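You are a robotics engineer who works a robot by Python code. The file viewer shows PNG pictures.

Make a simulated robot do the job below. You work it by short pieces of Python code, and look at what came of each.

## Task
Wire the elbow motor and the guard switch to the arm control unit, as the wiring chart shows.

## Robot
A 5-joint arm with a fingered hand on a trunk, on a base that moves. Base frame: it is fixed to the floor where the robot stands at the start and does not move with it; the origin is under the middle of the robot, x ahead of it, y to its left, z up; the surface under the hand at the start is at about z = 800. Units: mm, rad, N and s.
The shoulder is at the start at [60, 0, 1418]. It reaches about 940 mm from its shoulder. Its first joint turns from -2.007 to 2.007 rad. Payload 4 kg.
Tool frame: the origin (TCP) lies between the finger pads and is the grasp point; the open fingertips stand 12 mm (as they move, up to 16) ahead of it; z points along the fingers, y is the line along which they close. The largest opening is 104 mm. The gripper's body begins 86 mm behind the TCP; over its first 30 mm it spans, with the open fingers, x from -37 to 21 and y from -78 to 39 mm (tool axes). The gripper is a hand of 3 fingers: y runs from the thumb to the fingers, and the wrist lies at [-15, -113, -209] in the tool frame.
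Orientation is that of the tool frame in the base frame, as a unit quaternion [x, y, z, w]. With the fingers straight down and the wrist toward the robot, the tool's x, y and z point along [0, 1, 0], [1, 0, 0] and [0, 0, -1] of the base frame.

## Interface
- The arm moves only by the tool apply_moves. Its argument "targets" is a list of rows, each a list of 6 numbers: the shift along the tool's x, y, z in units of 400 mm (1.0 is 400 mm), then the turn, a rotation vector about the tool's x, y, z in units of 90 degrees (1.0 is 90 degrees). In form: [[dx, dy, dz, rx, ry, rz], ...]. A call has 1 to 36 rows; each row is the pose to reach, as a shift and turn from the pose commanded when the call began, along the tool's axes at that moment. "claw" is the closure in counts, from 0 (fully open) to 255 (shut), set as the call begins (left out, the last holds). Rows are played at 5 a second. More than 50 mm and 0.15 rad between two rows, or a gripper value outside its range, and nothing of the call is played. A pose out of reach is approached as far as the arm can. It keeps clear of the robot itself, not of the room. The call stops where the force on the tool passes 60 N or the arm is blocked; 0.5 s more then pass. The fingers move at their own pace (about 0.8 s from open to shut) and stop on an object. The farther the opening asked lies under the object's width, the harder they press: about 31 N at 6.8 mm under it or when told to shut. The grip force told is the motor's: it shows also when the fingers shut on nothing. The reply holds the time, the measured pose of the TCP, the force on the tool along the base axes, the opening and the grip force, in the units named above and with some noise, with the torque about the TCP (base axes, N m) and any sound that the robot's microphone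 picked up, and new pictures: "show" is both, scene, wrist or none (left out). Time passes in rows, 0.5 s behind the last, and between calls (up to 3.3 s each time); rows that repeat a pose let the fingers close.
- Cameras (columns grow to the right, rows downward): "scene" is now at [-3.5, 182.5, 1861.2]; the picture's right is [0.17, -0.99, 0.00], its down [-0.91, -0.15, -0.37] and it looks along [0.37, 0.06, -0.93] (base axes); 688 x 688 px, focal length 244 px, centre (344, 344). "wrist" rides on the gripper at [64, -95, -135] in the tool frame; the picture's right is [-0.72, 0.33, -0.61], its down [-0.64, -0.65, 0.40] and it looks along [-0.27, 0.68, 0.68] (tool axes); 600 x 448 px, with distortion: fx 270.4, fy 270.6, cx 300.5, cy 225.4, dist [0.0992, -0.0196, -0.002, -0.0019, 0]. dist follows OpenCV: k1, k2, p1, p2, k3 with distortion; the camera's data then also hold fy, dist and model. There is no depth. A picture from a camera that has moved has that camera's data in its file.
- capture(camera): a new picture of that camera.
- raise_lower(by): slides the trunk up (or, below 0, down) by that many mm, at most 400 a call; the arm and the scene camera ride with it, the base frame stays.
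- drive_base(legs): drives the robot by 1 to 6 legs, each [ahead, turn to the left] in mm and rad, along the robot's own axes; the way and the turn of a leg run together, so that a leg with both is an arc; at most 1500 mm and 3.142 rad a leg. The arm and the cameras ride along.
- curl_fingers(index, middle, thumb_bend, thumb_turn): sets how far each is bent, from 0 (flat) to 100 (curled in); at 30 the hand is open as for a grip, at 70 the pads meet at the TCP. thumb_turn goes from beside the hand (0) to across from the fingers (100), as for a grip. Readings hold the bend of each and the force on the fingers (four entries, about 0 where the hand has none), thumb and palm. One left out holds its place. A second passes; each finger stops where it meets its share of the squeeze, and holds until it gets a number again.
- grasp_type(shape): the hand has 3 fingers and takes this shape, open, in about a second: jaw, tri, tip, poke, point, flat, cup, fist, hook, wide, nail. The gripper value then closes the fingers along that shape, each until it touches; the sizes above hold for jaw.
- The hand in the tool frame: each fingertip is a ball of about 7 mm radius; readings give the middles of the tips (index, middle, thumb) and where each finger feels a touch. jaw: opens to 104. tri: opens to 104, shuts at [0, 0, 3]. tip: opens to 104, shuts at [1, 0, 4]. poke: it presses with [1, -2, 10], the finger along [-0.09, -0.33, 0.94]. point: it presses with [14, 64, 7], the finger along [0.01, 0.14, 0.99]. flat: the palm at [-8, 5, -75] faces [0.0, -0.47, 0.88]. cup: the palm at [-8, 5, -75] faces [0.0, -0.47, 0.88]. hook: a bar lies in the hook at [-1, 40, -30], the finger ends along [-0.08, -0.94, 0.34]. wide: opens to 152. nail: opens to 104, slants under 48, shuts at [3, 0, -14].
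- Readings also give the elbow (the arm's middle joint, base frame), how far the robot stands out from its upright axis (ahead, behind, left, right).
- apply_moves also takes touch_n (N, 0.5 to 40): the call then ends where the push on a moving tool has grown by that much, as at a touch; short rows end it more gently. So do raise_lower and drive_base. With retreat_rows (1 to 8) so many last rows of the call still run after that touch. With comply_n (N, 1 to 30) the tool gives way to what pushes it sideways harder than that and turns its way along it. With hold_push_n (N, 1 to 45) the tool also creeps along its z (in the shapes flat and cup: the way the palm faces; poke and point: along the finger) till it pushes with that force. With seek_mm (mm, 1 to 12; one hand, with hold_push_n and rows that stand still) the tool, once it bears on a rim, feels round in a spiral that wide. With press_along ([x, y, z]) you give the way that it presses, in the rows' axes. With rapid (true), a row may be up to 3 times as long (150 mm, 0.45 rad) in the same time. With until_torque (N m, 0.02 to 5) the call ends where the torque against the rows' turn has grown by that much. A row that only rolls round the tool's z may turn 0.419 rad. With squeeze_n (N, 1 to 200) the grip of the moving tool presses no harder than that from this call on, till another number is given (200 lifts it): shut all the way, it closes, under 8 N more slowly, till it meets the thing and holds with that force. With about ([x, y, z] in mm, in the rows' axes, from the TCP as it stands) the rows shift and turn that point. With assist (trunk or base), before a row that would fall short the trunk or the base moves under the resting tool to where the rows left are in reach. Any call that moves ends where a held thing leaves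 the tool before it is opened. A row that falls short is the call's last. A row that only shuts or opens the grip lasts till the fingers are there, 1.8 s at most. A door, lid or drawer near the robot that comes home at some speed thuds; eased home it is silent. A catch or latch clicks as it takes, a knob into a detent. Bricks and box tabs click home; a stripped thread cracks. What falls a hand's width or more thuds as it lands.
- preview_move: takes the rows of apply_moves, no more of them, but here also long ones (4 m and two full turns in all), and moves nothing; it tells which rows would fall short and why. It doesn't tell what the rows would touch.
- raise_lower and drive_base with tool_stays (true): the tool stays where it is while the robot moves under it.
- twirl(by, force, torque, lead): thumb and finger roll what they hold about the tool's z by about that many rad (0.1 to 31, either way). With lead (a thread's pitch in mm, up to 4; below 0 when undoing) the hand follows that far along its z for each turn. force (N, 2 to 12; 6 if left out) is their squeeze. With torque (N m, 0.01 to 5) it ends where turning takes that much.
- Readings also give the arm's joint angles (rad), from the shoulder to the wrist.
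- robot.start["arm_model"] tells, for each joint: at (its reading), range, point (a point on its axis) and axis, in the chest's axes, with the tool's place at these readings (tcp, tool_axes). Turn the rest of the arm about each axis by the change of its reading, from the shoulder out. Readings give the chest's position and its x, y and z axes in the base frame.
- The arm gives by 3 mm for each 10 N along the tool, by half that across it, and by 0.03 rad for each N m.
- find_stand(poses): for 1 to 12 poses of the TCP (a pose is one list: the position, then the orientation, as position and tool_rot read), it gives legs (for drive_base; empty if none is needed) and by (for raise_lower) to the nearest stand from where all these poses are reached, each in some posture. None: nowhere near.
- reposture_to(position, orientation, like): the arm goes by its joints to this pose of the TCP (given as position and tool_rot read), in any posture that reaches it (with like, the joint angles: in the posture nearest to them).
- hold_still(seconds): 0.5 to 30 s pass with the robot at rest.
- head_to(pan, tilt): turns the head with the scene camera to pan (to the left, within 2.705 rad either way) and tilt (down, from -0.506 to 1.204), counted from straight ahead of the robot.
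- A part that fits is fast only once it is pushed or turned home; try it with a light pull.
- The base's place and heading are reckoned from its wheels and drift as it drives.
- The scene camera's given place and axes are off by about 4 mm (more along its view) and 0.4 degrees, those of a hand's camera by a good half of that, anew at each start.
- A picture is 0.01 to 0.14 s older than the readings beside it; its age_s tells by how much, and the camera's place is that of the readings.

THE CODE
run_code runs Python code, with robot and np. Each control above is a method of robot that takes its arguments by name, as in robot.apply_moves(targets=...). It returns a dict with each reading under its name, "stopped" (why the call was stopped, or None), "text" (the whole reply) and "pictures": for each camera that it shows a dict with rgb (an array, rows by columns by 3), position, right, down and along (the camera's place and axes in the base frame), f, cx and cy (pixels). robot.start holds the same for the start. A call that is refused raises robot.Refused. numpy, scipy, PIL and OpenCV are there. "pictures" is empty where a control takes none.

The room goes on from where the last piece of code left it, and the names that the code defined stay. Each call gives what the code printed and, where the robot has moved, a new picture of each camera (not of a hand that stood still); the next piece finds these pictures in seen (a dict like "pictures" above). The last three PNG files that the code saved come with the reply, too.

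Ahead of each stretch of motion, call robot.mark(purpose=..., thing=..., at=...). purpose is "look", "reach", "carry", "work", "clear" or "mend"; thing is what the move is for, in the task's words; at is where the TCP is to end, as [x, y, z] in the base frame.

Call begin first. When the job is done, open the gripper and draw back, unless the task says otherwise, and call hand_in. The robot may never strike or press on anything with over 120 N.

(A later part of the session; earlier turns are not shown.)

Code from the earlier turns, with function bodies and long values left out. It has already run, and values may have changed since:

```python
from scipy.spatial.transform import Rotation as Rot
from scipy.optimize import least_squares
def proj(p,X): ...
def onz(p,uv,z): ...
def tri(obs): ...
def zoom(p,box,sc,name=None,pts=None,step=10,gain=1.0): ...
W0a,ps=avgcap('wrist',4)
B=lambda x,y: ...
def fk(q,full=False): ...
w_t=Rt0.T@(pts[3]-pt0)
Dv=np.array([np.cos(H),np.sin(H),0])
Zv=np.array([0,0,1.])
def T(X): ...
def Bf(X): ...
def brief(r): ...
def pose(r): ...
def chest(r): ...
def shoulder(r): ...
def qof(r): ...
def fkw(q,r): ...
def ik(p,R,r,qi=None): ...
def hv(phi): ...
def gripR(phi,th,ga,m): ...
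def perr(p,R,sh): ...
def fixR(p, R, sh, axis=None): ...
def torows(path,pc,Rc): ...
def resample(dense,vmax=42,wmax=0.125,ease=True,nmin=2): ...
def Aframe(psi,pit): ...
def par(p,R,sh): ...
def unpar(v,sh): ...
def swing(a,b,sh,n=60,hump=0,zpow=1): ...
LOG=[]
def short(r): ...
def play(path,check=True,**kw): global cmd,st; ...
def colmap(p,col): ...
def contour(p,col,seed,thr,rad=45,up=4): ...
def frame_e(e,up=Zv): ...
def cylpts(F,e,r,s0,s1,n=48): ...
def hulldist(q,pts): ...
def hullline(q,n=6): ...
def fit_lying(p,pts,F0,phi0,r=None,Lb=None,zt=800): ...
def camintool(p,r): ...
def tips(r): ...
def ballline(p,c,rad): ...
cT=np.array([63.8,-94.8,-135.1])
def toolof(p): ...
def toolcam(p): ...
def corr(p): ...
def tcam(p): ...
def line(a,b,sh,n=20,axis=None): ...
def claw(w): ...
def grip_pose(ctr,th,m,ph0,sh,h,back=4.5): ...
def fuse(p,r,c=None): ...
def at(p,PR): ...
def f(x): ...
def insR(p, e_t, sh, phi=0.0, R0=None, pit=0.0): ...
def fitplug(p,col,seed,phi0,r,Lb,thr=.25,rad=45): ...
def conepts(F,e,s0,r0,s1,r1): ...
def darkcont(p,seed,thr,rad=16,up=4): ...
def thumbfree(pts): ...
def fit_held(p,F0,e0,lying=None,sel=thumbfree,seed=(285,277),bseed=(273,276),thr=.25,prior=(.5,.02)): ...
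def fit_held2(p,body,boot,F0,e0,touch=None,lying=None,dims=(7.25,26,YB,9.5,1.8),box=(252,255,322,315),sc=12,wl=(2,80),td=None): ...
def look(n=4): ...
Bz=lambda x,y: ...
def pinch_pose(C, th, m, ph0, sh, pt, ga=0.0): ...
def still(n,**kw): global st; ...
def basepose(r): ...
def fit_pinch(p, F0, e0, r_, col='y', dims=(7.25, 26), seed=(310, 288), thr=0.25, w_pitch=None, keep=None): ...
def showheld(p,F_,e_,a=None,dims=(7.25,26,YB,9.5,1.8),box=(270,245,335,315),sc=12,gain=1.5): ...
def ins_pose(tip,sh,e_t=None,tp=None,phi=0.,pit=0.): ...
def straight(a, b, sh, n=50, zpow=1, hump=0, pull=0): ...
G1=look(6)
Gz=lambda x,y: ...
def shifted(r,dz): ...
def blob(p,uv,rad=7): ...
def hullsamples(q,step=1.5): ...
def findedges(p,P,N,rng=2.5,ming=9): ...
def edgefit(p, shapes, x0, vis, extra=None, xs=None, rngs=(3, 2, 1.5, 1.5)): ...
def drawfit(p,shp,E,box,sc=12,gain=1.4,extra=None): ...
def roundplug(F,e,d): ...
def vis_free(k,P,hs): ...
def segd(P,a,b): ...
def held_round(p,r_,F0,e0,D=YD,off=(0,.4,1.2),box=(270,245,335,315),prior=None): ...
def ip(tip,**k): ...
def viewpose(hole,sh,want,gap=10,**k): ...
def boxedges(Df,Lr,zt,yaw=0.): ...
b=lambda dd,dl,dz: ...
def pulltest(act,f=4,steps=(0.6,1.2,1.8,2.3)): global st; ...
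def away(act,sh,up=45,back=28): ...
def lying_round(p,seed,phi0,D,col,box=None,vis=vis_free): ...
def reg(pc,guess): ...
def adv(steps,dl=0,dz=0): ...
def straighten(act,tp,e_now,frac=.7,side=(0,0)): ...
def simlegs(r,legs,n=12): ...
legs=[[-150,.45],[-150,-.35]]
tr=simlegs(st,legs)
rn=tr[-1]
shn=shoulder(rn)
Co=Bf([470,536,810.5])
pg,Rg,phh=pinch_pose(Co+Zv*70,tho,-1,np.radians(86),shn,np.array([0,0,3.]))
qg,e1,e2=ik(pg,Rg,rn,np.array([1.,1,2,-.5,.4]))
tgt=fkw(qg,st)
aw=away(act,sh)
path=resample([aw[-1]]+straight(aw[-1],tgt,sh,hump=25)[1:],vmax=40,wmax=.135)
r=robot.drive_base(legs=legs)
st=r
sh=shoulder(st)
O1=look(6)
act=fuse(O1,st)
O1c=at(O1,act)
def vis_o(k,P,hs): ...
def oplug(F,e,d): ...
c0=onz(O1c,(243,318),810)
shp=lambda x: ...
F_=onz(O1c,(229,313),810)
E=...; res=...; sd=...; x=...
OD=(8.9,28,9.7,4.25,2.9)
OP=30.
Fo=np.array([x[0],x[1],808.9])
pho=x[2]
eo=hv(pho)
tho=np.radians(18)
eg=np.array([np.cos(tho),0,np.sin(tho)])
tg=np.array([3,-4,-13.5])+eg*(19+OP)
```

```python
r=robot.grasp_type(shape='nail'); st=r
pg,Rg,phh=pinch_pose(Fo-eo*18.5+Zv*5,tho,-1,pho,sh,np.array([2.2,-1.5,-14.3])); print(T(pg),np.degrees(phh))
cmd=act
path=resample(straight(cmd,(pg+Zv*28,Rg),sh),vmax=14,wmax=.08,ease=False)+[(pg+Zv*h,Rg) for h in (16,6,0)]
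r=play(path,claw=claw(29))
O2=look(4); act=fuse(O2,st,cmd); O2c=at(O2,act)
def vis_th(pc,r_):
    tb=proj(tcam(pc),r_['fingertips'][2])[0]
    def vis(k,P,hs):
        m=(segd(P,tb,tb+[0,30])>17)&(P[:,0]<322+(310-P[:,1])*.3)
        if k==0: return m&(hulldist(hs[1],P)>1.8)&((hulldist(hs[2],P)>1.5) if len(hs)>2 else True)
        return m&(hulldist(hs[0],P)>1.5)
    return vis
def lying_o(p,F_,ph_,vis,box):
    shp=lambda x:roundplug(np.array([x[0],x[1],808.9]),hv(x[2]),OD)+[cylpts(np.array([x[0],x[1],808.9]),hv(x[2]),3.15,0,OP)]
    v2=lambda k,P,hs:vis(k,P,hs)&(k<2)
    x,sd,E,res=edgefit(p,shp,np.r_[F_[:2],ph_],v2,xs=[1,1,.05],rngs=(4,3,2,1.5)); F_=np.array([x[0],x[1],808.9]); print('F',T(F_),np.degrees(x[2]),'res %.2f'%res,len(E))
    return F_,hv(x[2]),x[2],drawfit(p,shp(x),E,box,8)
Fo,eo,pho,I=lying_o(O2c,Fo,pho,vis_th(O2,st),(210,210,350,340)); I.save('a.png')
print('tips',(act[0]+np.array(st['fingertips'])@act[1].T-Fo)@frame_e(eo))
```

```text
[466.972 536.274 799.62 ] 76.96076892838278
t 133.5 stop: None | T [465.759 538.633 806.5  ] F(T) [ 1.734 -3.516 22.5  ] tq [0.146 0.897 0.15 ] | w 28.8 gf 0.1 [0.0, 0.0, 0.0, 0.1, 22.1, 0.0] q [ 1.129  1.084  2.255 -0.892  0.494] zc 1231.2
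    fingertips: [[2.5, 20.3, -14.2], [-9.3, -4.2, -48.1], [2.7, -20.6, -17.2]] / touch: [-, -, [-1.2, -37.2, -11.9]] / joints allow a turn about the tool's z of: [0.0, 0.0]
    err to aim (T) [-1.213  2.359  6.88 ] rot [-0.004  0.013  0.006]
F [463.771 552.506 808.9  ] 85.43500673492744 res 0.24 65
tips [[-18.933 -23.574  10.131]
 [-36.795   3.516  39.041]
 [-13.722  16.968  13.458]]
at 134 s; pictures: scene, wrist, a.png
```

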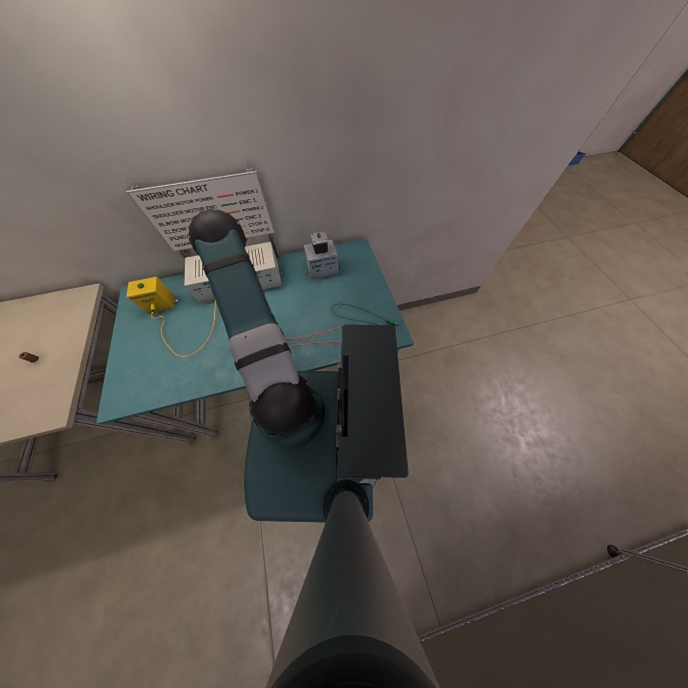

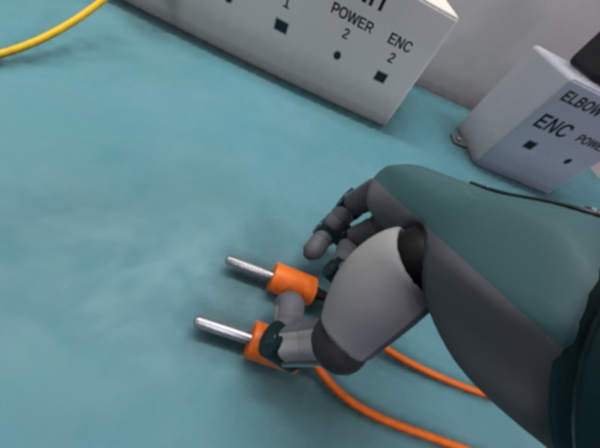

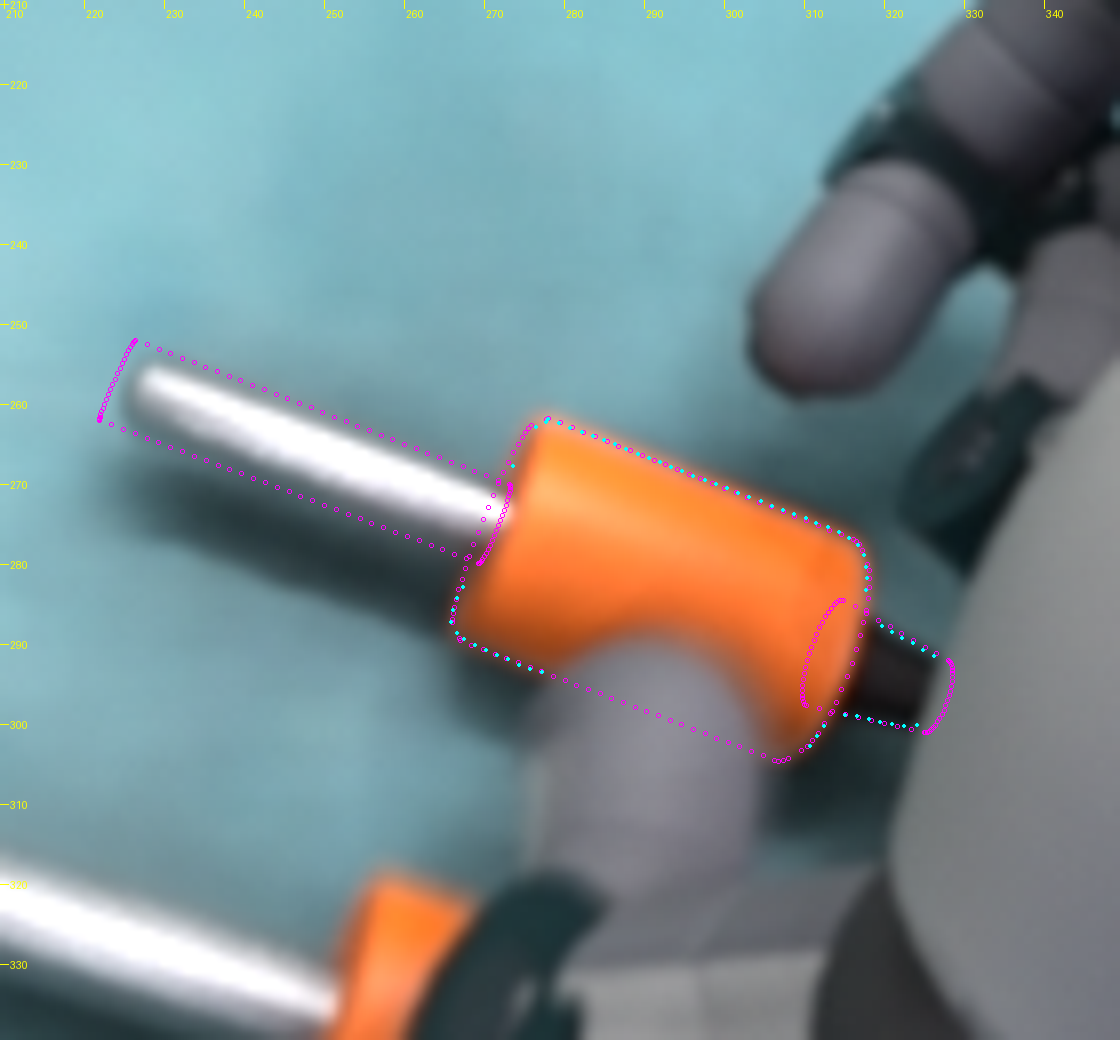

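```python
Fn=Bf([426,554,808.9]); 
pg,Rg,phh=pinch_pose(Fn-eo*18.5-Dv*4.5+Zv*24,tho,-1,pho,sh,np.array([2.2,-.5,-14.3])); print(T(pg),np.degrees(phh))
u1=(cmd[0]+Zv*15,cmd[1]); u2=((cmd[0]+pg)/2+Zv*12,None); u2=(u2[0],fixR(u2[0],cmd[1],sh,Zv))
robot.mark(purpose='mend',thing='orange lead, first plug',at=list(np.round(pg-Zv*24)))
r=play([(cmd[0]+Zv*8,cmd[1]),(cmd[0]+Zv*18-Dv*5,fixR(cmd[0]+Zv*18-Dv*5,cmd[1],sh,Zv)),u2,(pg+Zv*2+Dv*5,fixR(pg+Dv*5,Rg,sh,Zv)),(pg,Rg)],check=False)
O3=look(4); act=fuse(O3,st,cmd); O3c=at(O3,act)
Fo,eo,pho,I=lying_o(O3c,Fo,pho,lambda k,P,hs:(segd(P,(313,247),(340,210))>14)&(hulldist(hs[1-min(k,1)],P)>1.5),(200,160,350,340))
Fn,en,phn,I=lying_o(O3c,Fn,pho,vis_th(O3,st),(200,170,350,340)); I.save('a.png')
print('tips',(act[0]+np.array(st['fingertips'])@act[1].T-Fn)@frame_e(en),'far',(Fo-Fn)@frame_e(en))
```

```text
[420.988 537.736 818.62 ] 78.32691212280226
t 135.5 stop: None | T [421.376 538.344 818.5  ] F(T) [-0.517 -0.619  0.5  ] tq [0.006 0.013 0.03 ] | w 28.9 gf 0.0 [0.1, 0.1, 0.0, 0.1, 0.0, 0.0] q [ 1.112  1.073  2.4   -1.04   0.494] zc 1231.1
    fingertips: [[2.5, 20.3, -14.2], [-9.3, -4.1, -46.9], [1.8, -22.8, -14.8]] / joints allow a turn about the tool's z of: [0.0, 0.0]
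    err to aim (T) [ 0.388  0.608 -0.12 ] rot [-0.    -0.004 -0.001]
F [465.886 552.215 808.9  ] 84.26642236546436 res 0.17 50
F [427.349 556.571 808.9  ] 84.97186254308824 res 0.19 76
tips [[-23.256 -15.18   23.853]
 [-41.579  11.579  51.278]
 [-19.07   27.725  24.15 ]] far [ -0.962 -38.771   0.   ]
at 136 s; pictures: scene, wrist, a.png
```

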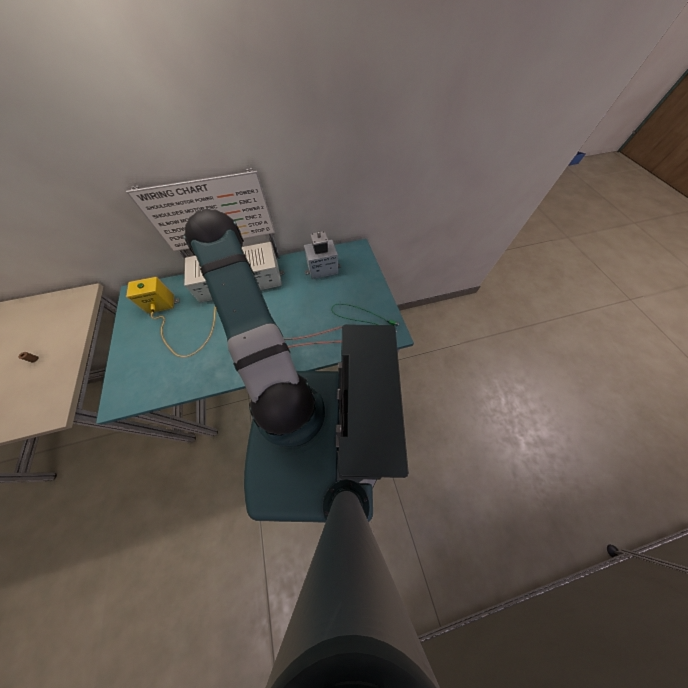

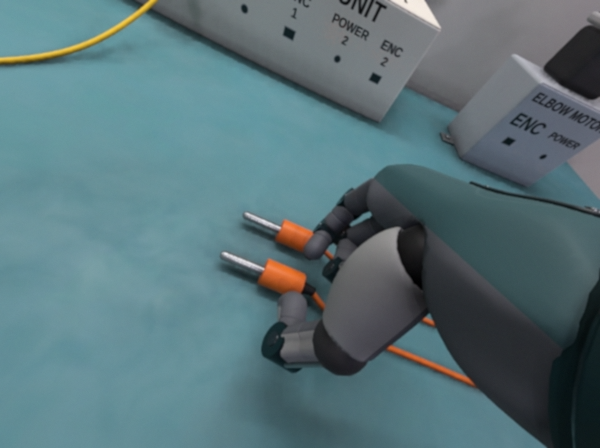

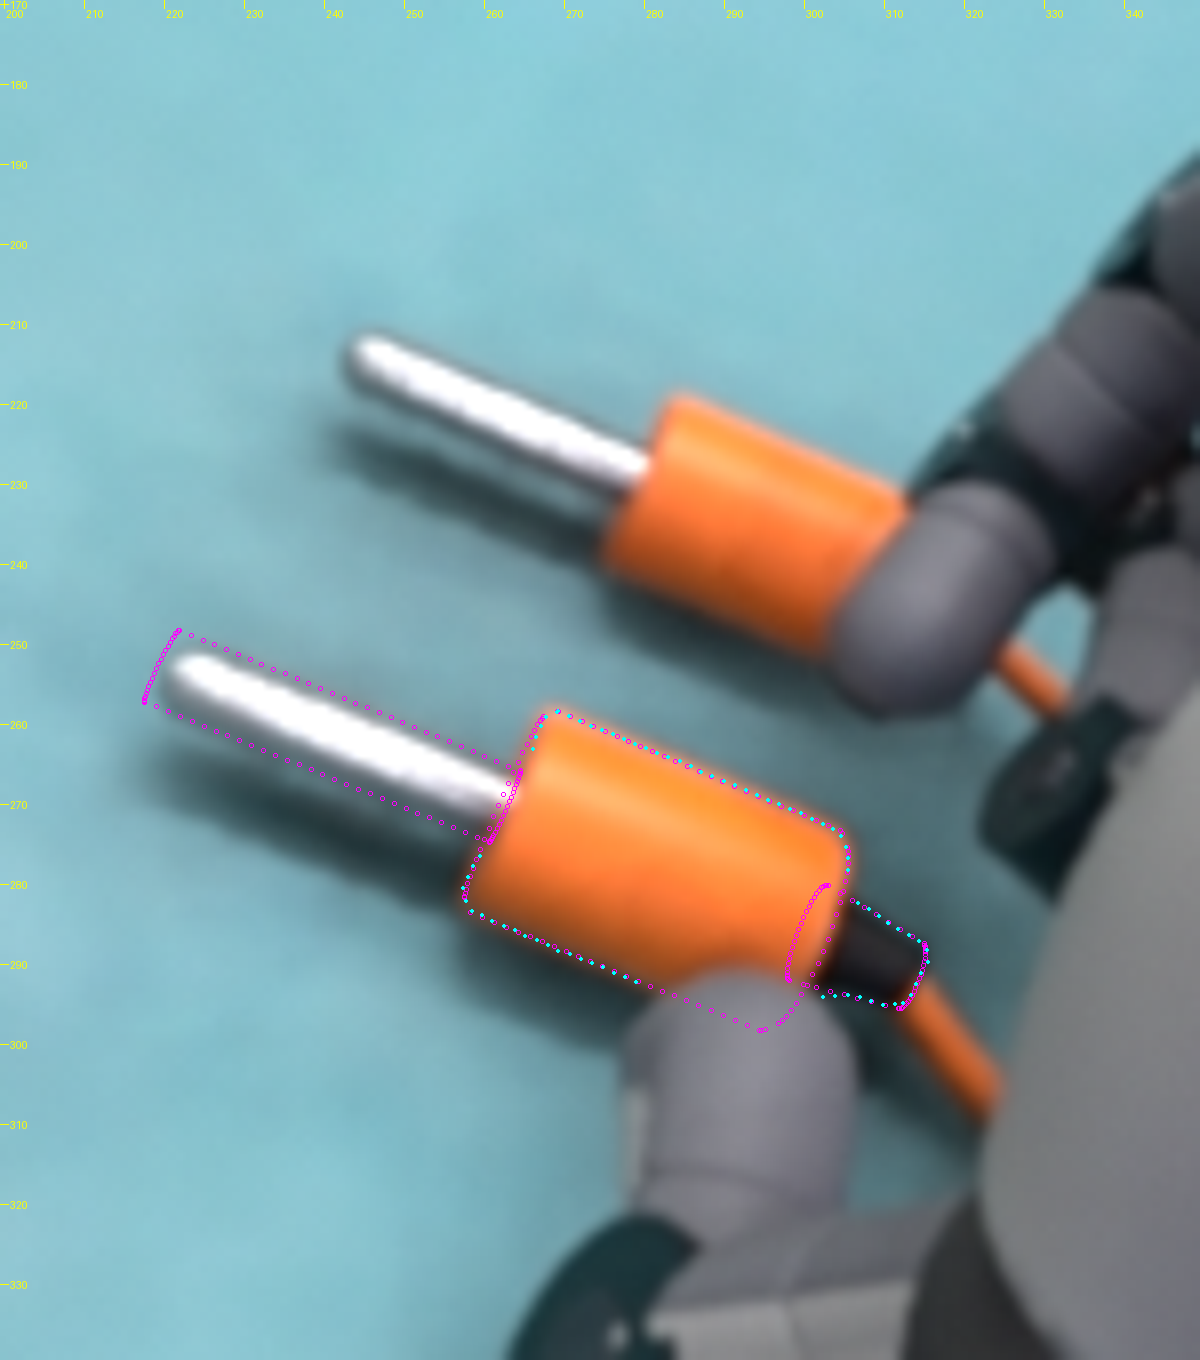

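```python
cmd=(.5*(act[0]+cmd[0]),cmd[1]); ln=np.cross(Zv,en); P_=cmd[0]+en*5.5
def sc_(l,h): p=P_+ln*l+Zv*(h-24); return p,fixR(p,cmd[1],sh,Zv)
path=[sc_(0,16),sc_(.5,9),sc_(5,4.5),sc_(9.5,1.5),sc_(12.5,0),sc_(10.5,-.4)]
r=play(path,check=False,touch_n=5)
O4=look(4); act=fuse(O4,st); O4c=at(O4,act)
zoom(O4,(200,170,380,340),6,'b.png',gain=1.2)
Fn,en,phn,I=lying_o(O4c,Fn+ln*12,phn-.05,vis_th(O4,st),(210,200,350,340)); I.save('a.png')
print('tips',(act[0]+np.array(st['fingertips'])@act[1].T-Fn)@frame_e(en))
```

```text
t 137.5 stop: None | T [410.028 544.473 794.4  ] F(T) [0.048 0.445 0.7  ] tq [0.014 0.048 0.   ] | w 29.7 gf 0.0 [0.0, 0.7, 0.0, 0.0, 0.3, 0.0] q [ 1.089  1.166  2.361 -1.096  0.494] zc 1231.1
    fingertips: [[2.3, 22.4, -14.2], [-9.6, -3.8, -47.9], [1.8, -22.8, -14.8]] / touch: [-, [-10.0, 6.8, -24.1], [-1.7, -25.3, -6.9]] / joints allow a turn about the tool's z of: [0.0, 0.0]
    err to aim (T) [-0.98   0.124  0.266] rot [-0.002 -0.002 -0.001]
F [415.016 558.261 808.9  ] 89.30286627587793 res 0.30 81
tips [[-19.676 -16.665  -0.449]
 [-36.626  12.899  27.876]
 [-12.656  27.992  -0.128]]
at 138 s; pictures: scene, wrist, b.png, a.png
```

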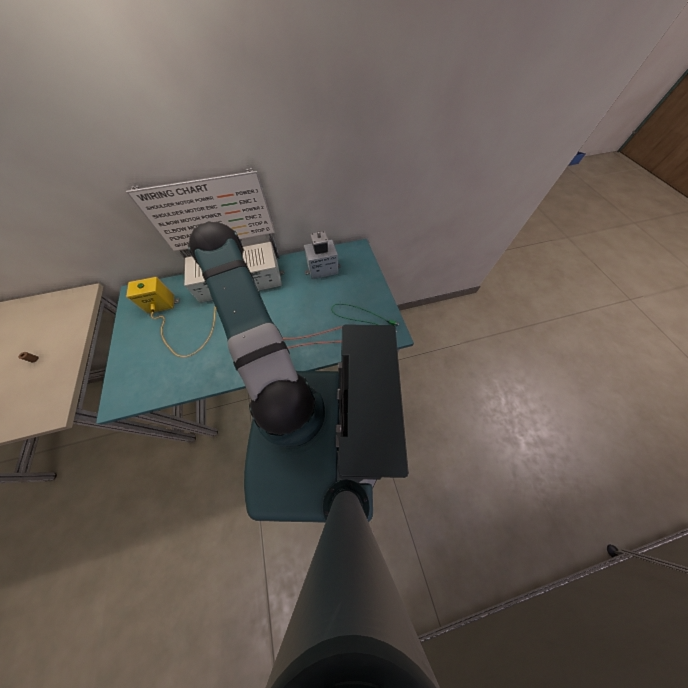

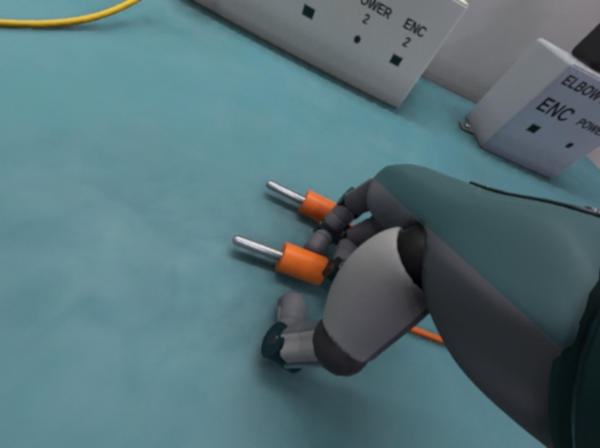

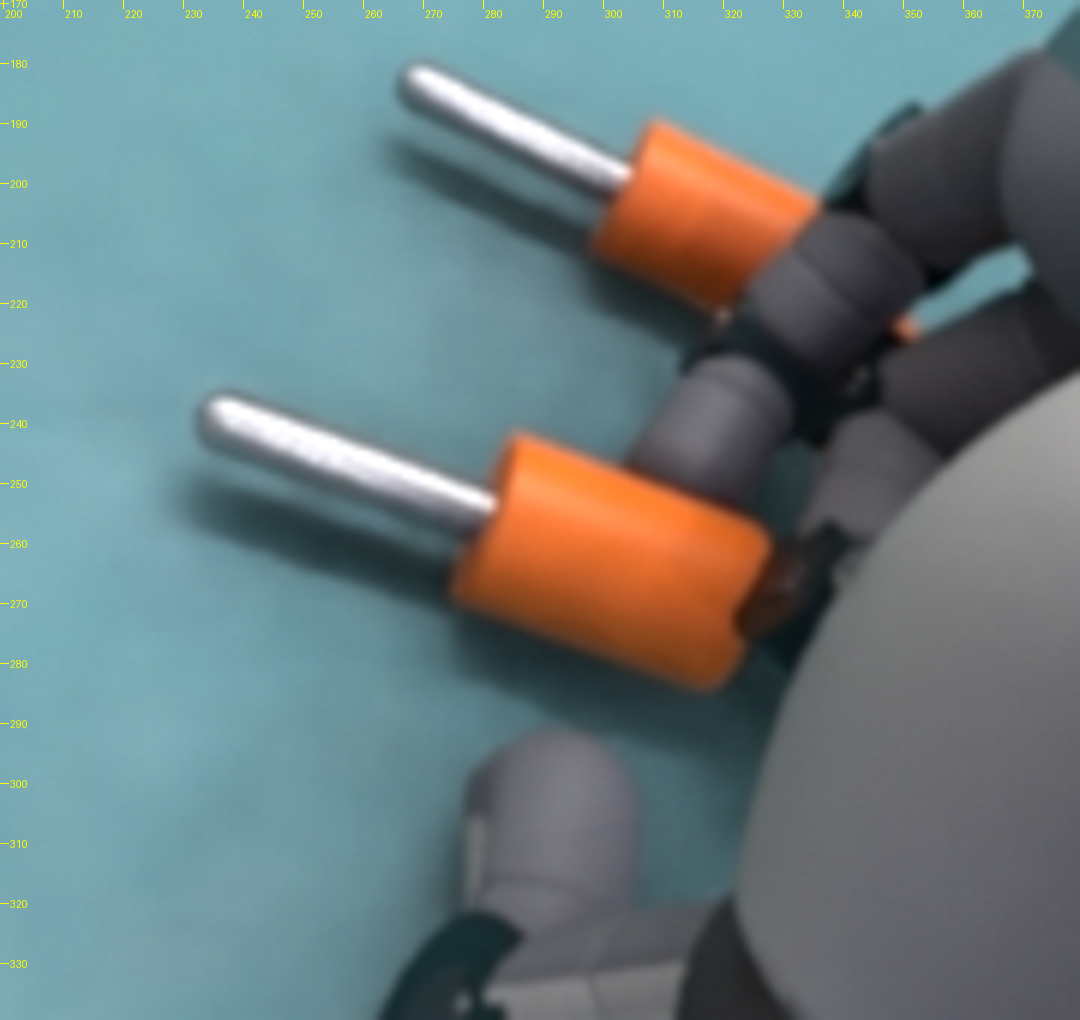

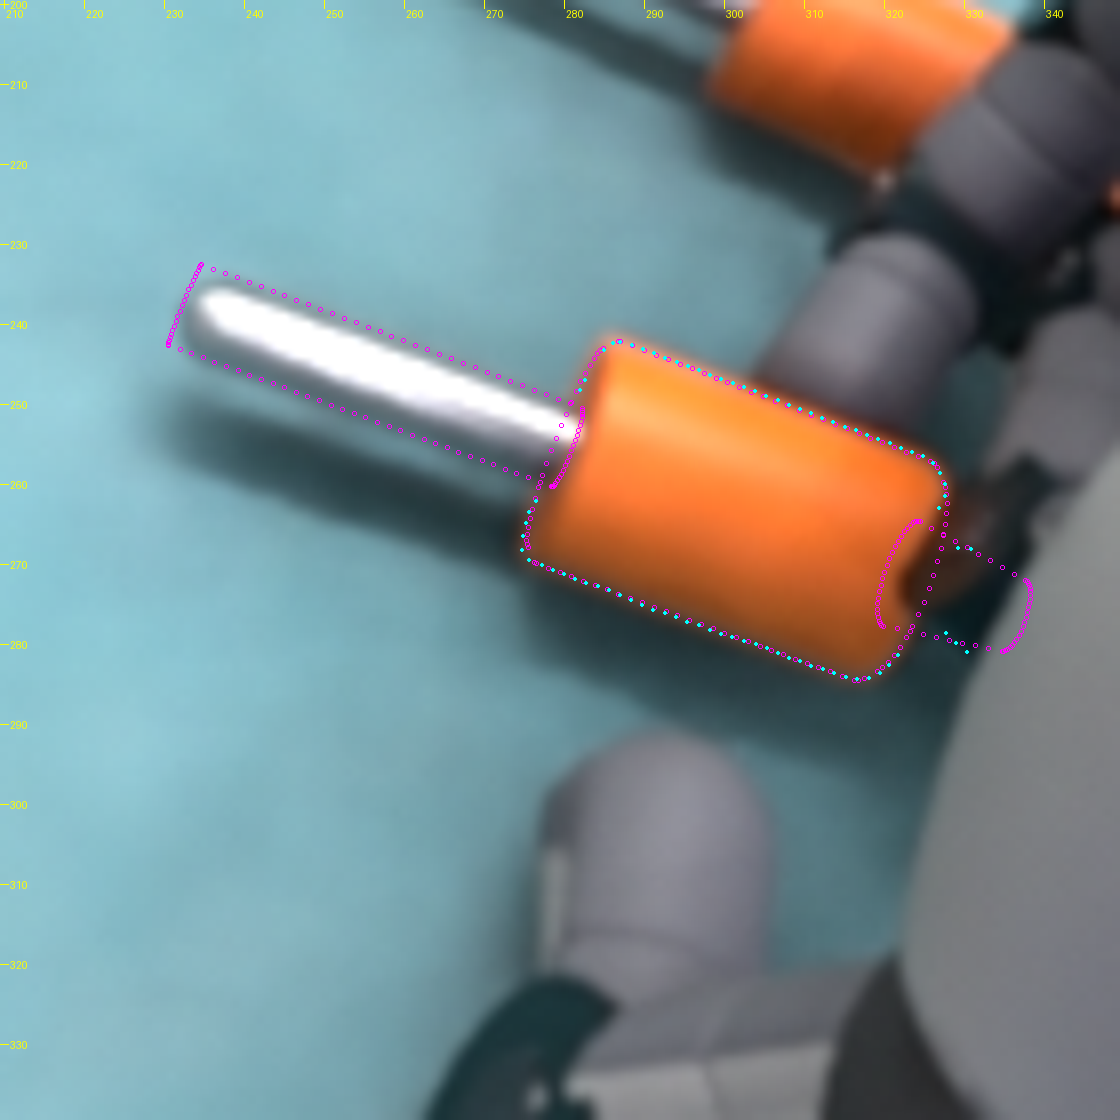

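```python
robot.mark(purpose='reach',thing='orange lead, first plug',at=list(np.round(act[0])))
r=still(4,claw=255,squeeze_n=11)
O5=look(6); stO5=st; act=fuse(O5,st,cmd)
def held_o(p,r_,F0,e0,off=(0,.4,.3),box=(205,215,345,325),rngs=(4,3,2,1.5),tipuv=None):
    pc=tcam(p); M0=frame_e(e0,np.array([0,0,-1.])); tp=np.array(r_['fingertips'])[[0,2]]; v=vis_th(p,r_)
    def un(x):
        e=e0+M0[:,1]*x[3]+M0[:,2]*x[4]; e/=np.linalg.norm(e); return F0+M0@x[:3]-e0*16+e*16,e
    shp=lambda x:roundplug(*un(x),OD)+[cylpts(*un(x),3.15,0,OP-1)]
    def extra(x):
        F_,e_=un(x); c=tp.mean(0)+off-F_; c=c-e_*(c@e_); o=[c/.6]
        if tipuv is not None: o.append((proj(pc,F_+e_*(OP-3.15))[0]-tipuv)/.4)
        return np.concatenate(o)
    x,sd,E,res=edgefit(pc,shp,np.zeros(5),lambda k,P,hs:v(k,P,hs)&(k<2),extra,xs=[1,1,1,.05,.05],rngs=rngs); F_,e_=un(x)
    print('F',F_,'e',e_,'sd',sd,'res %.2f'%res,len(E))
    return F_,e_,drawfit(pc,shp(x),E,box,8)
F0=np.array([3,-4,-14.])+eg*16
Ft,et,I=held_o(O5,st,F0,eg,rngs=(6,4,3,2,1.5)); I.save('a.png'); print(T(act[0]+act[1]@Ft),T(act[1]@et))
```

```text
t 139.5 stop: None | T [410.028 544.473 794.1  ] F(T) [0.458 0.49  0.5  ] tq [-0.028 -0.01  -0.04 ] | w 12.8 gf 4.8 [5.9, 0.1, 0.0, 0.0, 6.0, 0.0] q [ 1.089  1.168  2.361 -1.096  0.494] zc 1231.0
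    mean force: [-0.04, 0.08, 0.43] / fingertips: [[3.3, 12.4, -13.8], [-9.5, -2.3, -56.3], [3.9, -15.6, -14.8]] / touch: [[2.2, 8.0, -14.5], -, [3.6, -10.2, -15.8]] / joints allow a turn about the tool's z of: [0.0, 0.0]
F [18.384 -3.896 -9.906] e [ 0.934 -0.187  0.304] sd [0.131 0.288 0.392 0.027 0.04 ] res 0.24 64
[408.681 559.435 808.913] [-0.006  1.    -0.001]
at 140 s; pictures: scene, wrist, a.png
```

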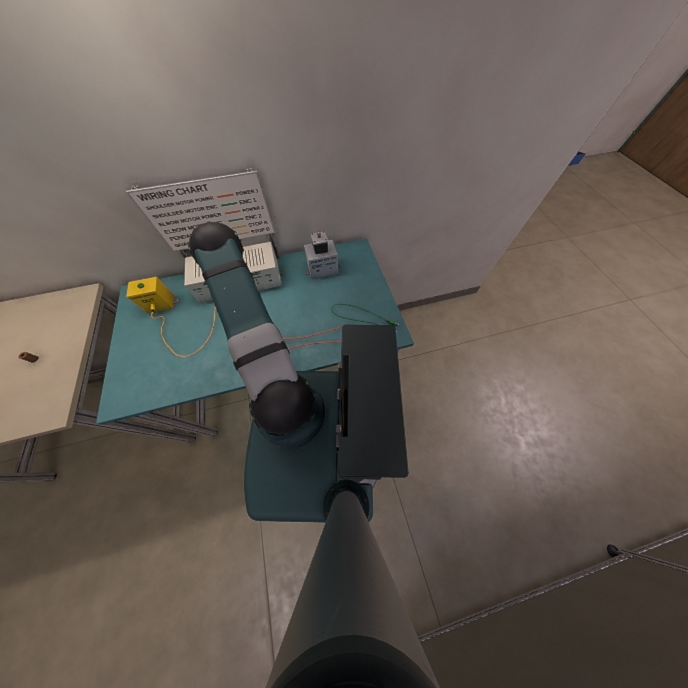

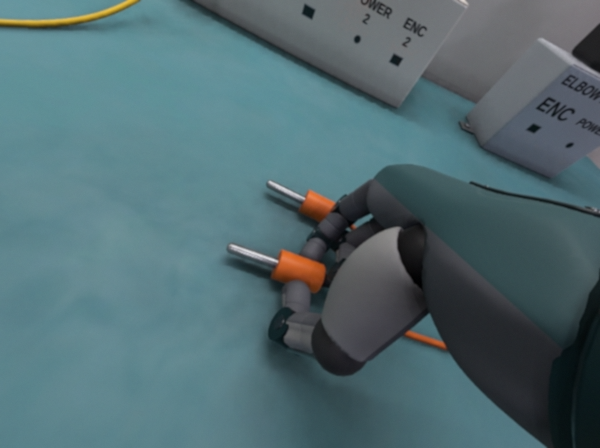

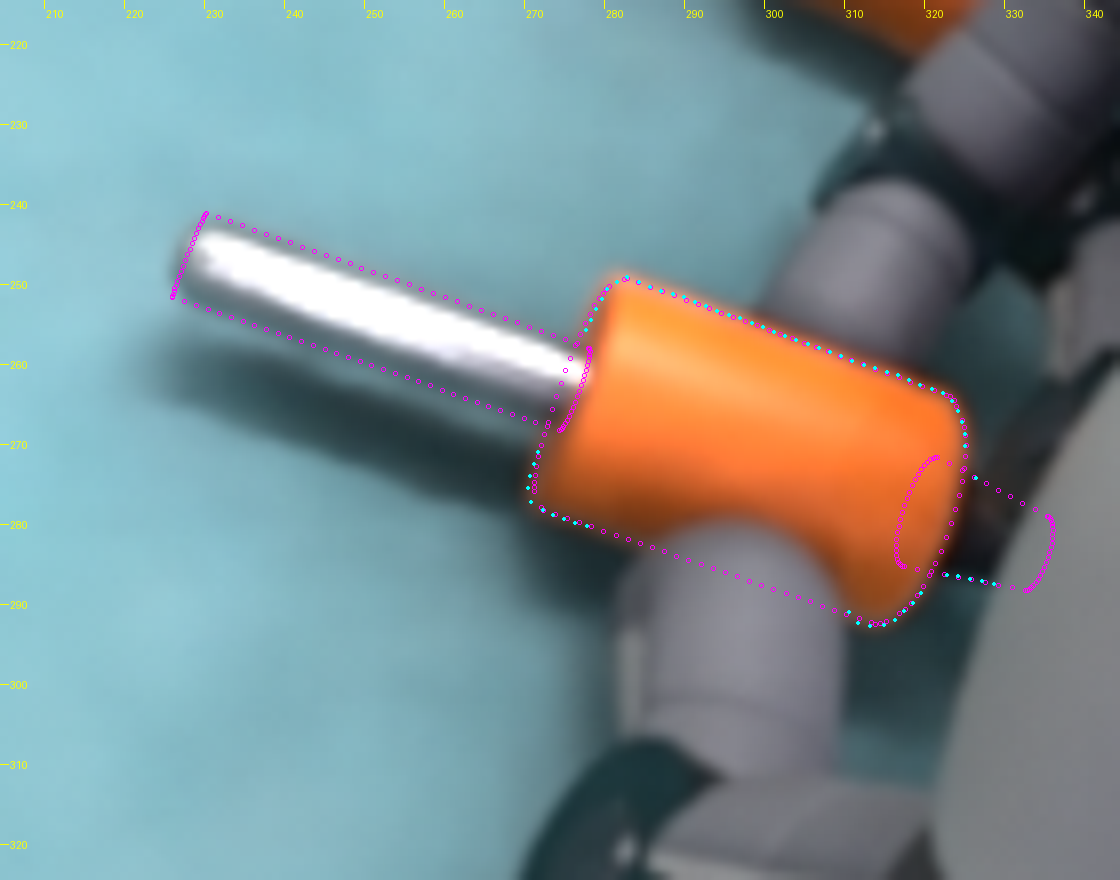

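```python
ob=[(O2c,blob(O2c,(567.5,161),7)),(O3c,blob(O3c,(542.5,157),7)),(O4c,blob(O4c,(569,145.5),7))]
for p_,q in ob: print(q,T(onz(p_,q,849.8)))
hM=onz(ob[1][0],ob[1][1],849.8); 
Ft0,et0=Ft.copy(),et.copy(); tipt=Ft+OP*et
v1=ins_pose(hM-Dv*25,sh); print(T(v1[0]),ik(*v1,st,np.array([1.5,1.2,1.2,.3,1.5])))
l1=(cmd[0]+Zv*24,fixR(cmd[0]+Zv*24,cmd[1],sh))
path=[(cmd[0]+Zv*h,fixR(cmd[0]+Zv*h,cmd[1],sh)) for h in (7,15)]+[l1]+resample(straight(l1,v1,sh,zpow=.5,hump=8),vmax=36,wmax=.125)
print(len(path),T(np.array([p+R@tipt for p,R in path[::3]])))
robot.mark(purpose='carry',thing='orange lead, first plug',at=list(np.round(ins_pose(hM-Dv*4,sh)[0])))
r=play(path,claw=255,squeeze_n=16)
O6=look(6); stO6=st; act=fuse(O6,st); O6c=at(O6,act)
Ft,et,I=held_o(O6,st,Ft,et,box=(165,190,345,325),rngs=(6,4,3,2,1.5)); I.save('a.png'); print('tip',T(act[0]+act[1]@(Ft+OP*et)),T(act[1]@et),proj(O6c,hM))
```

```text
[567.11  161.079] [734.385 207.854 849.8  ]
[542.541 156.398] [729.006 212.934 849.8  ]
[568.967 144.861] [730.155 210.697 849.8  ]
[659.115 221.063 837.015] (array([1.704, 1.217, 1.218, 0.564, 1.5  ]), np.float64(0.0011700258044599083), np.float64(0.00012831633785413622))
19 [[409.557 589.237 816.225]
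 [418.768 579.929 837.718]
 [478.387 518.082 850.466]
 [540.059 445.692 858.063]
 [602.467 363.756 859.951]
 [664.438 274.142 855.453]
 [704.007 212.934 849.8  ]]
t 143.9 stop: None | T [657.467 222.531 836.4  ] F(T) [0.131 0.796 0.2  ] tq [0.009 0.003 0.02 ] | w 11.5 gf 7.7 [9.4, 0.0, 0.0, 0.0, 9.2, 0.0] q [1.703 1.216 1.22  0.56  1.501] zc 1231.1
    fingertips: [[3.3, 12.4, -13.8], [-8.7, -1.9, -58.8], [3.1, -14.0, -14.8]] / touch: [[2.7, 9.4, -13.8], -, [2.8, -8.3, -14.3]] / joints allow a turn about the tool's z of: [0.175, 0.0]
    err to aim (T) [-1.648  1.468 -0.615] rot [-0.001  0.     0.002]
F [18.365 -1.775 -8.224] e [ 0.937 -0.114  0.33 ] sd [0.153 0.242 0.401 0.017 0.028] res 0.18 69
tip [703.36  211.555 845.216] [ 0.997 -0.044 -0.062] [[180.533 228.48 ]]
at 144 s; pictures: scene, wrist, a.png
```

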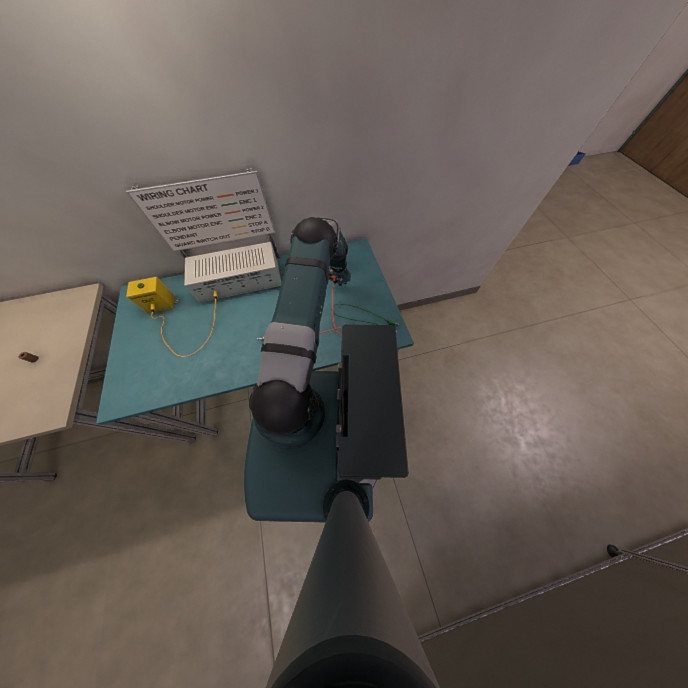

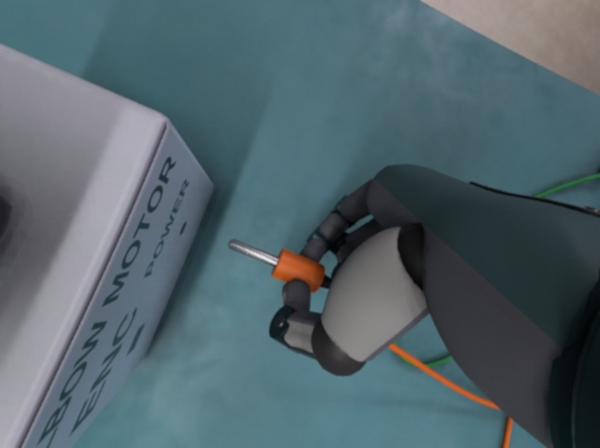

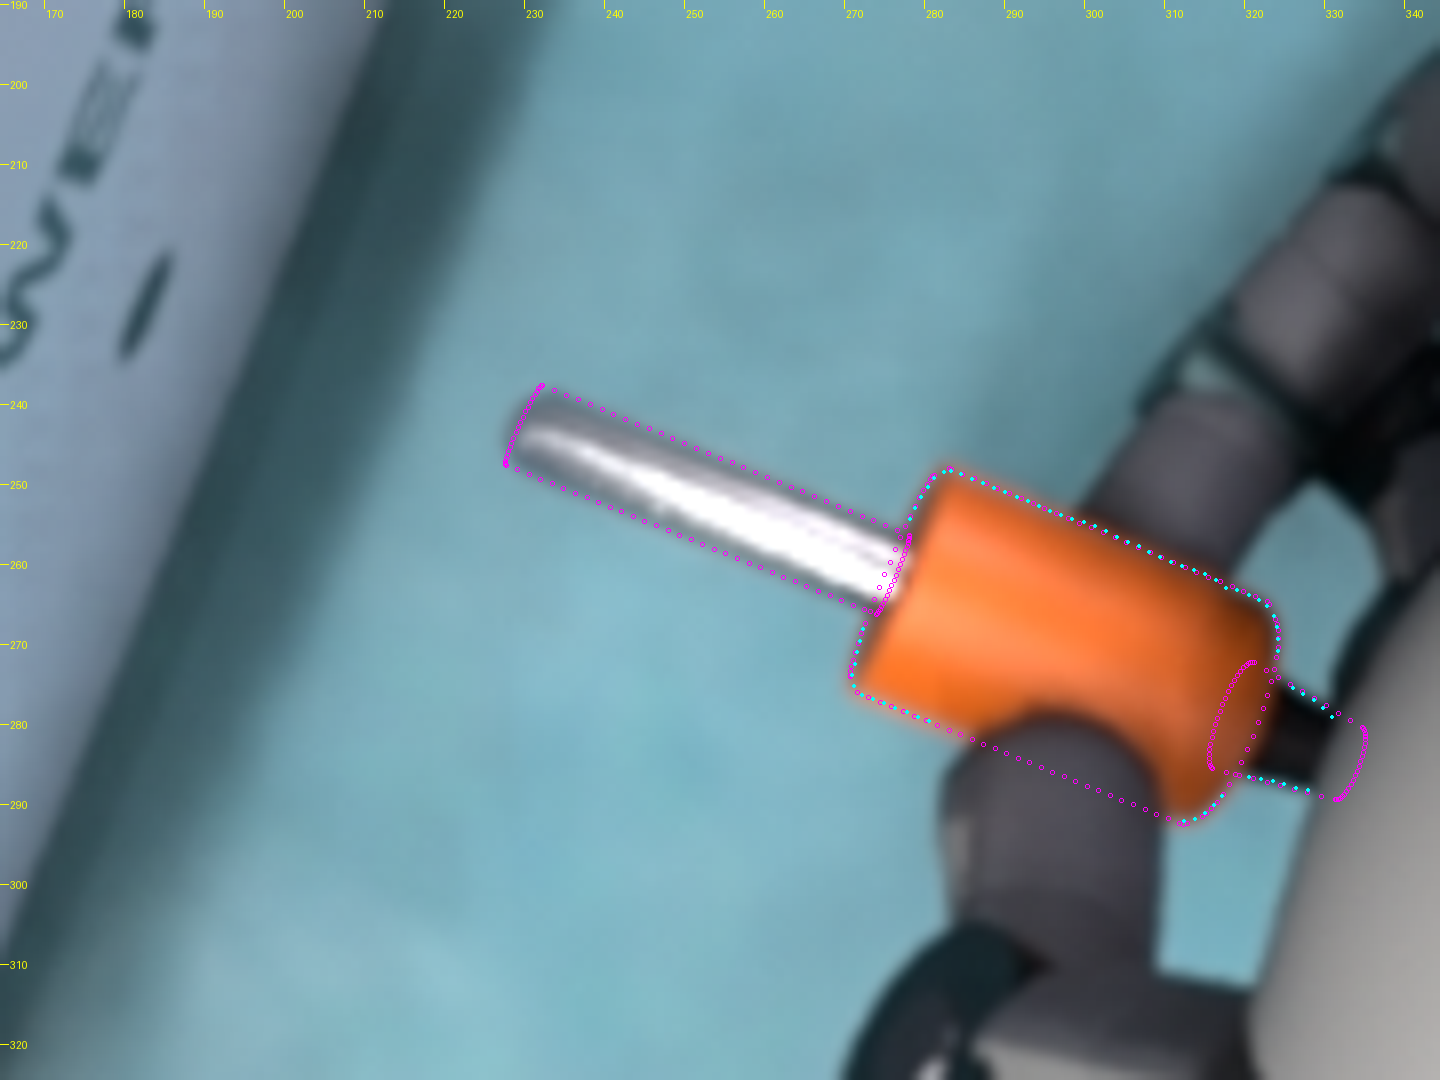

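```python
def chroma(p):
    a=np.asarray(p['rgb'],float); q=dict(p); c=np.clip((a[...,1]+a[...,2])/2-a[...,0],-5,None); q['rgb']=np.stack([c*2.5]*3,-1); return q
def pinpts(F,e,L,r=3.15,c=2.4):
    return np.concatenate([cylpts(F,e,r,0,L-c)]+[cylpts(F,e,r-c+c*np.cos(t),L-c+c*np.sin(t),L-c+c*np.sin(t),24)[:24] for t in (.4,.8,1.2,1.57)])
def edgefit2(imgs,shapes,x0,vis,extra=None,xs=None,rngs=(3,2,1.5,1.5)):
    x=np.array(x0,float); p=imgs[0]
    for rng in rngs:
        hs=[proj(p,s_) for s_ in shapes(x)]; E=[]
        for k,h in enumerate(hs):
            P,N=hullsamples(h,1.0 if k==2 else 1.5); m=vis(k,P,hs); E.append(findedges(imgs[k],P[m],N[m],rng) if m.any() else np.zeros((0,2)))
        def f(x):
            d=np.concatenate([hulldist(proj(p,s_),e_) for s_,e_ in zip(shapes(x),E)])/.4
            d=np.sign(d)*np.sqrt(2*np.log1p(d*d/2))*.7
            return np.r_[d,extra(x)] if extra else d
        o=least_squares(f,x,x_scale=xs if xs is not None else 1.); x=o.x
    return x,np.sqrt(np.diag(np.linalg.pinv(o.jac.T@o.jac))),np.concatenate(E),np.median(np.abs(o.fun))
O5c=at(O5,fuse(O5,stO5))
for pc,r_,F_,ph_ in [(O5c,stO5,Bf([408.7,559.4,0]),90.3),(O4c,LOG[-3],Bf([415,558.3,0]),89.3),(O3c,LOG[-4],Bf([427.3,556.6,0]),85)]:
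    def shp(x): F=np.array([x[0],x[1],808.9]); e=hv(x[2]); return roundplug(F,e,(x[5],x[6])+OD[2:])+[pinpts(F,e,x[3],x[4])]
    x,sd,E,res=edgefit2([pc,pc,chroma(pc)],shp,np.r_[F_[:2],np.radians(ph_),30,3.15,8.9,28],vis_th(pc,r_),xs=[1,1,.05,1,1,1,1]); print(T([x[0],x[1],0]),np.degrees(x[2]),x[3:],res)
    if pc is O5c: drawfit(pc,shp(x),E,(205,215,345,325),8).save('a.png')
```

```text
[408.511 559.688   0.   ] 89.80457914344598 [29.606  2.763  8.875 28.197] 0.3931333078988867
[415.07  558.289   0.   ] 89.25479676404896 [29.742  2.917  8.991 28.03 ] 0.23260152808520848
[427.51  556.398   0.   ] 84.6196291300369 [29.863  2.776  8.932 27.768] 0.33589425427267605
at 144 s; pictures: a.png
```

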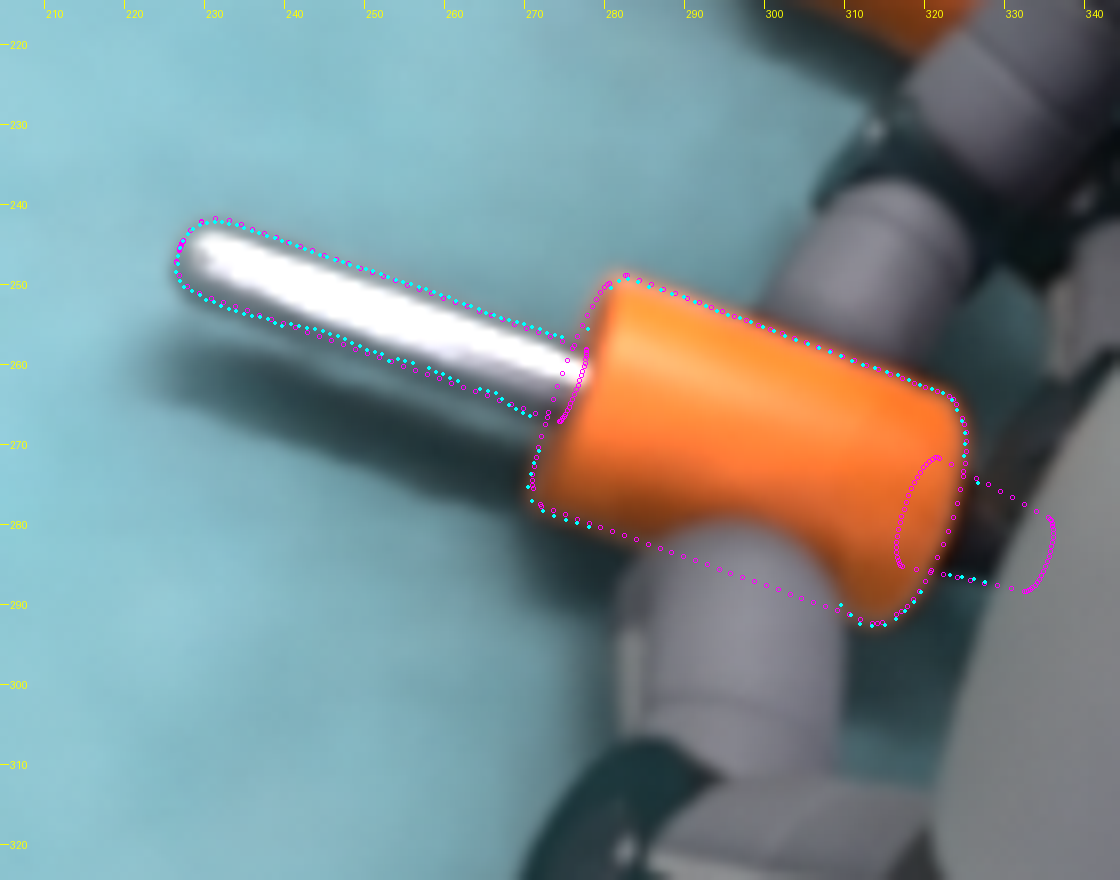

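```python
OP=29.65; OPR=2.82; OD=(8.92,28.1,9.7,4.25,2.9)
def held_o(p,r_,F0,e0,off=(0,.4,.3),box=(165,190,345,325),rngs=(4,3,2,1.5),prior=None,pinvis=None):
    pc=tcam(p); M0=frame_e(e0,np.array([0,0,-1.])); tp=np.array(r_['fingertips'])[[0,2]]; v0=vis_th(p,r_)
    v=v0 if pinvis is None else (lambda k,P,hs:v0(k,P,hs)&(pinvis(P) if k==2 else True))
    def un(x):
        e=e0+M0[:,1]*x[3]+M0[:,2]*x[4]; e/=np.linalg.norm(e); return F0+M0@x[:3]-e0*16+e*16,e
    shp=lambda x:roundplug(*un(x),OD)+[pinpts(*un(x),OP,OPR)]
    def extra(x):
        F_,e_=un(x); c=tp.mean(0)+off-F_; c=c-e_*(c@e_); o=[c/.6]
        if prior is not None: o.append([(e_[2]/e_[0]-prior[0])/prior[1]])
        return np.concatenate(o)
    x,sd,E,res=edgefit2([pc,pc,chroma(pc)],shp,np.zeros(5),v,extra,xs=[1,1,1,.05,.05],rngs=rngs); F_,e_=un(x)
    print('F',F_,'e',e_,'tip',F_+OP*e_,'sd',sd,'res %.2f'%res,len(E))
    return F_,e_,drawfit(pc,shp(x),E,box,7)
print('flat truth',O5c['tool'][1].T@(Bf([408.5,559.7,808.9])-O5c['tool'][0]),O5c['tool'][1].T@hv(np.radians(89.8)))
_=held_o(O5,stO5,Ft0,et0)
Ft,et,I=held_o(O6,stO6,Ft,et); print('tip',T(act[0]+act[1]@(Ft+OP*et)),T(act[1]@et))
Ft,et,I=held_o(O6,stO6,Ft,et,prior=(.325,.02)); I.save('a.png'); print('tip',T(act[0]+act[1]@(Ft+OP*et)),T(act[1]@et))
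q=blob(O6,(182.7,227.7),9); print(q,T(onz(O6c,q,849.8)),T(onz(O6c,blob(O6,(135.5,338),20),849.8)))
print(T(tri([(O6c,q),ob[1],ob[2]])[0]))
```

```text
flat truth [18.631 -3.754 -9.926] [ 0.936 -0.178  0.303]
F [18.475 -3.486 -9.529] e [ 0.932 -0.166  0.322] tip [46.109 -8.396  0.031] sd [0.127 0.217 0.357 0.018 0.031] res 0.40 165
F [ 18.816  -3.627 -11.059] e [ 0.961 -0.219  0.166] tip [ 47.322 -10.125  -6.132] sd [0.099 0.228 0.352 0.017 0.028] res 0.34 170
tip [702.692 211.104 854.451] [ 0.99  -0.054  0.133]
F [18.534 -2.254 -8.92 ] e [ 0.945 -0.137  0.295] tip [46.568 -6.317 -0.162] sd [0.124 0.192 0.311 0.01  0.016] res 0.43 172
tip [703.096 211.466 847.351] [ 0.999 -0.046 -0.02 ]
[182.67  227.963] [728.123 212.299 849.8  ] [727.435 271.83  849.8  ]
[728.393 212.603 850.005]
at 144 s; pictures: a.png
```

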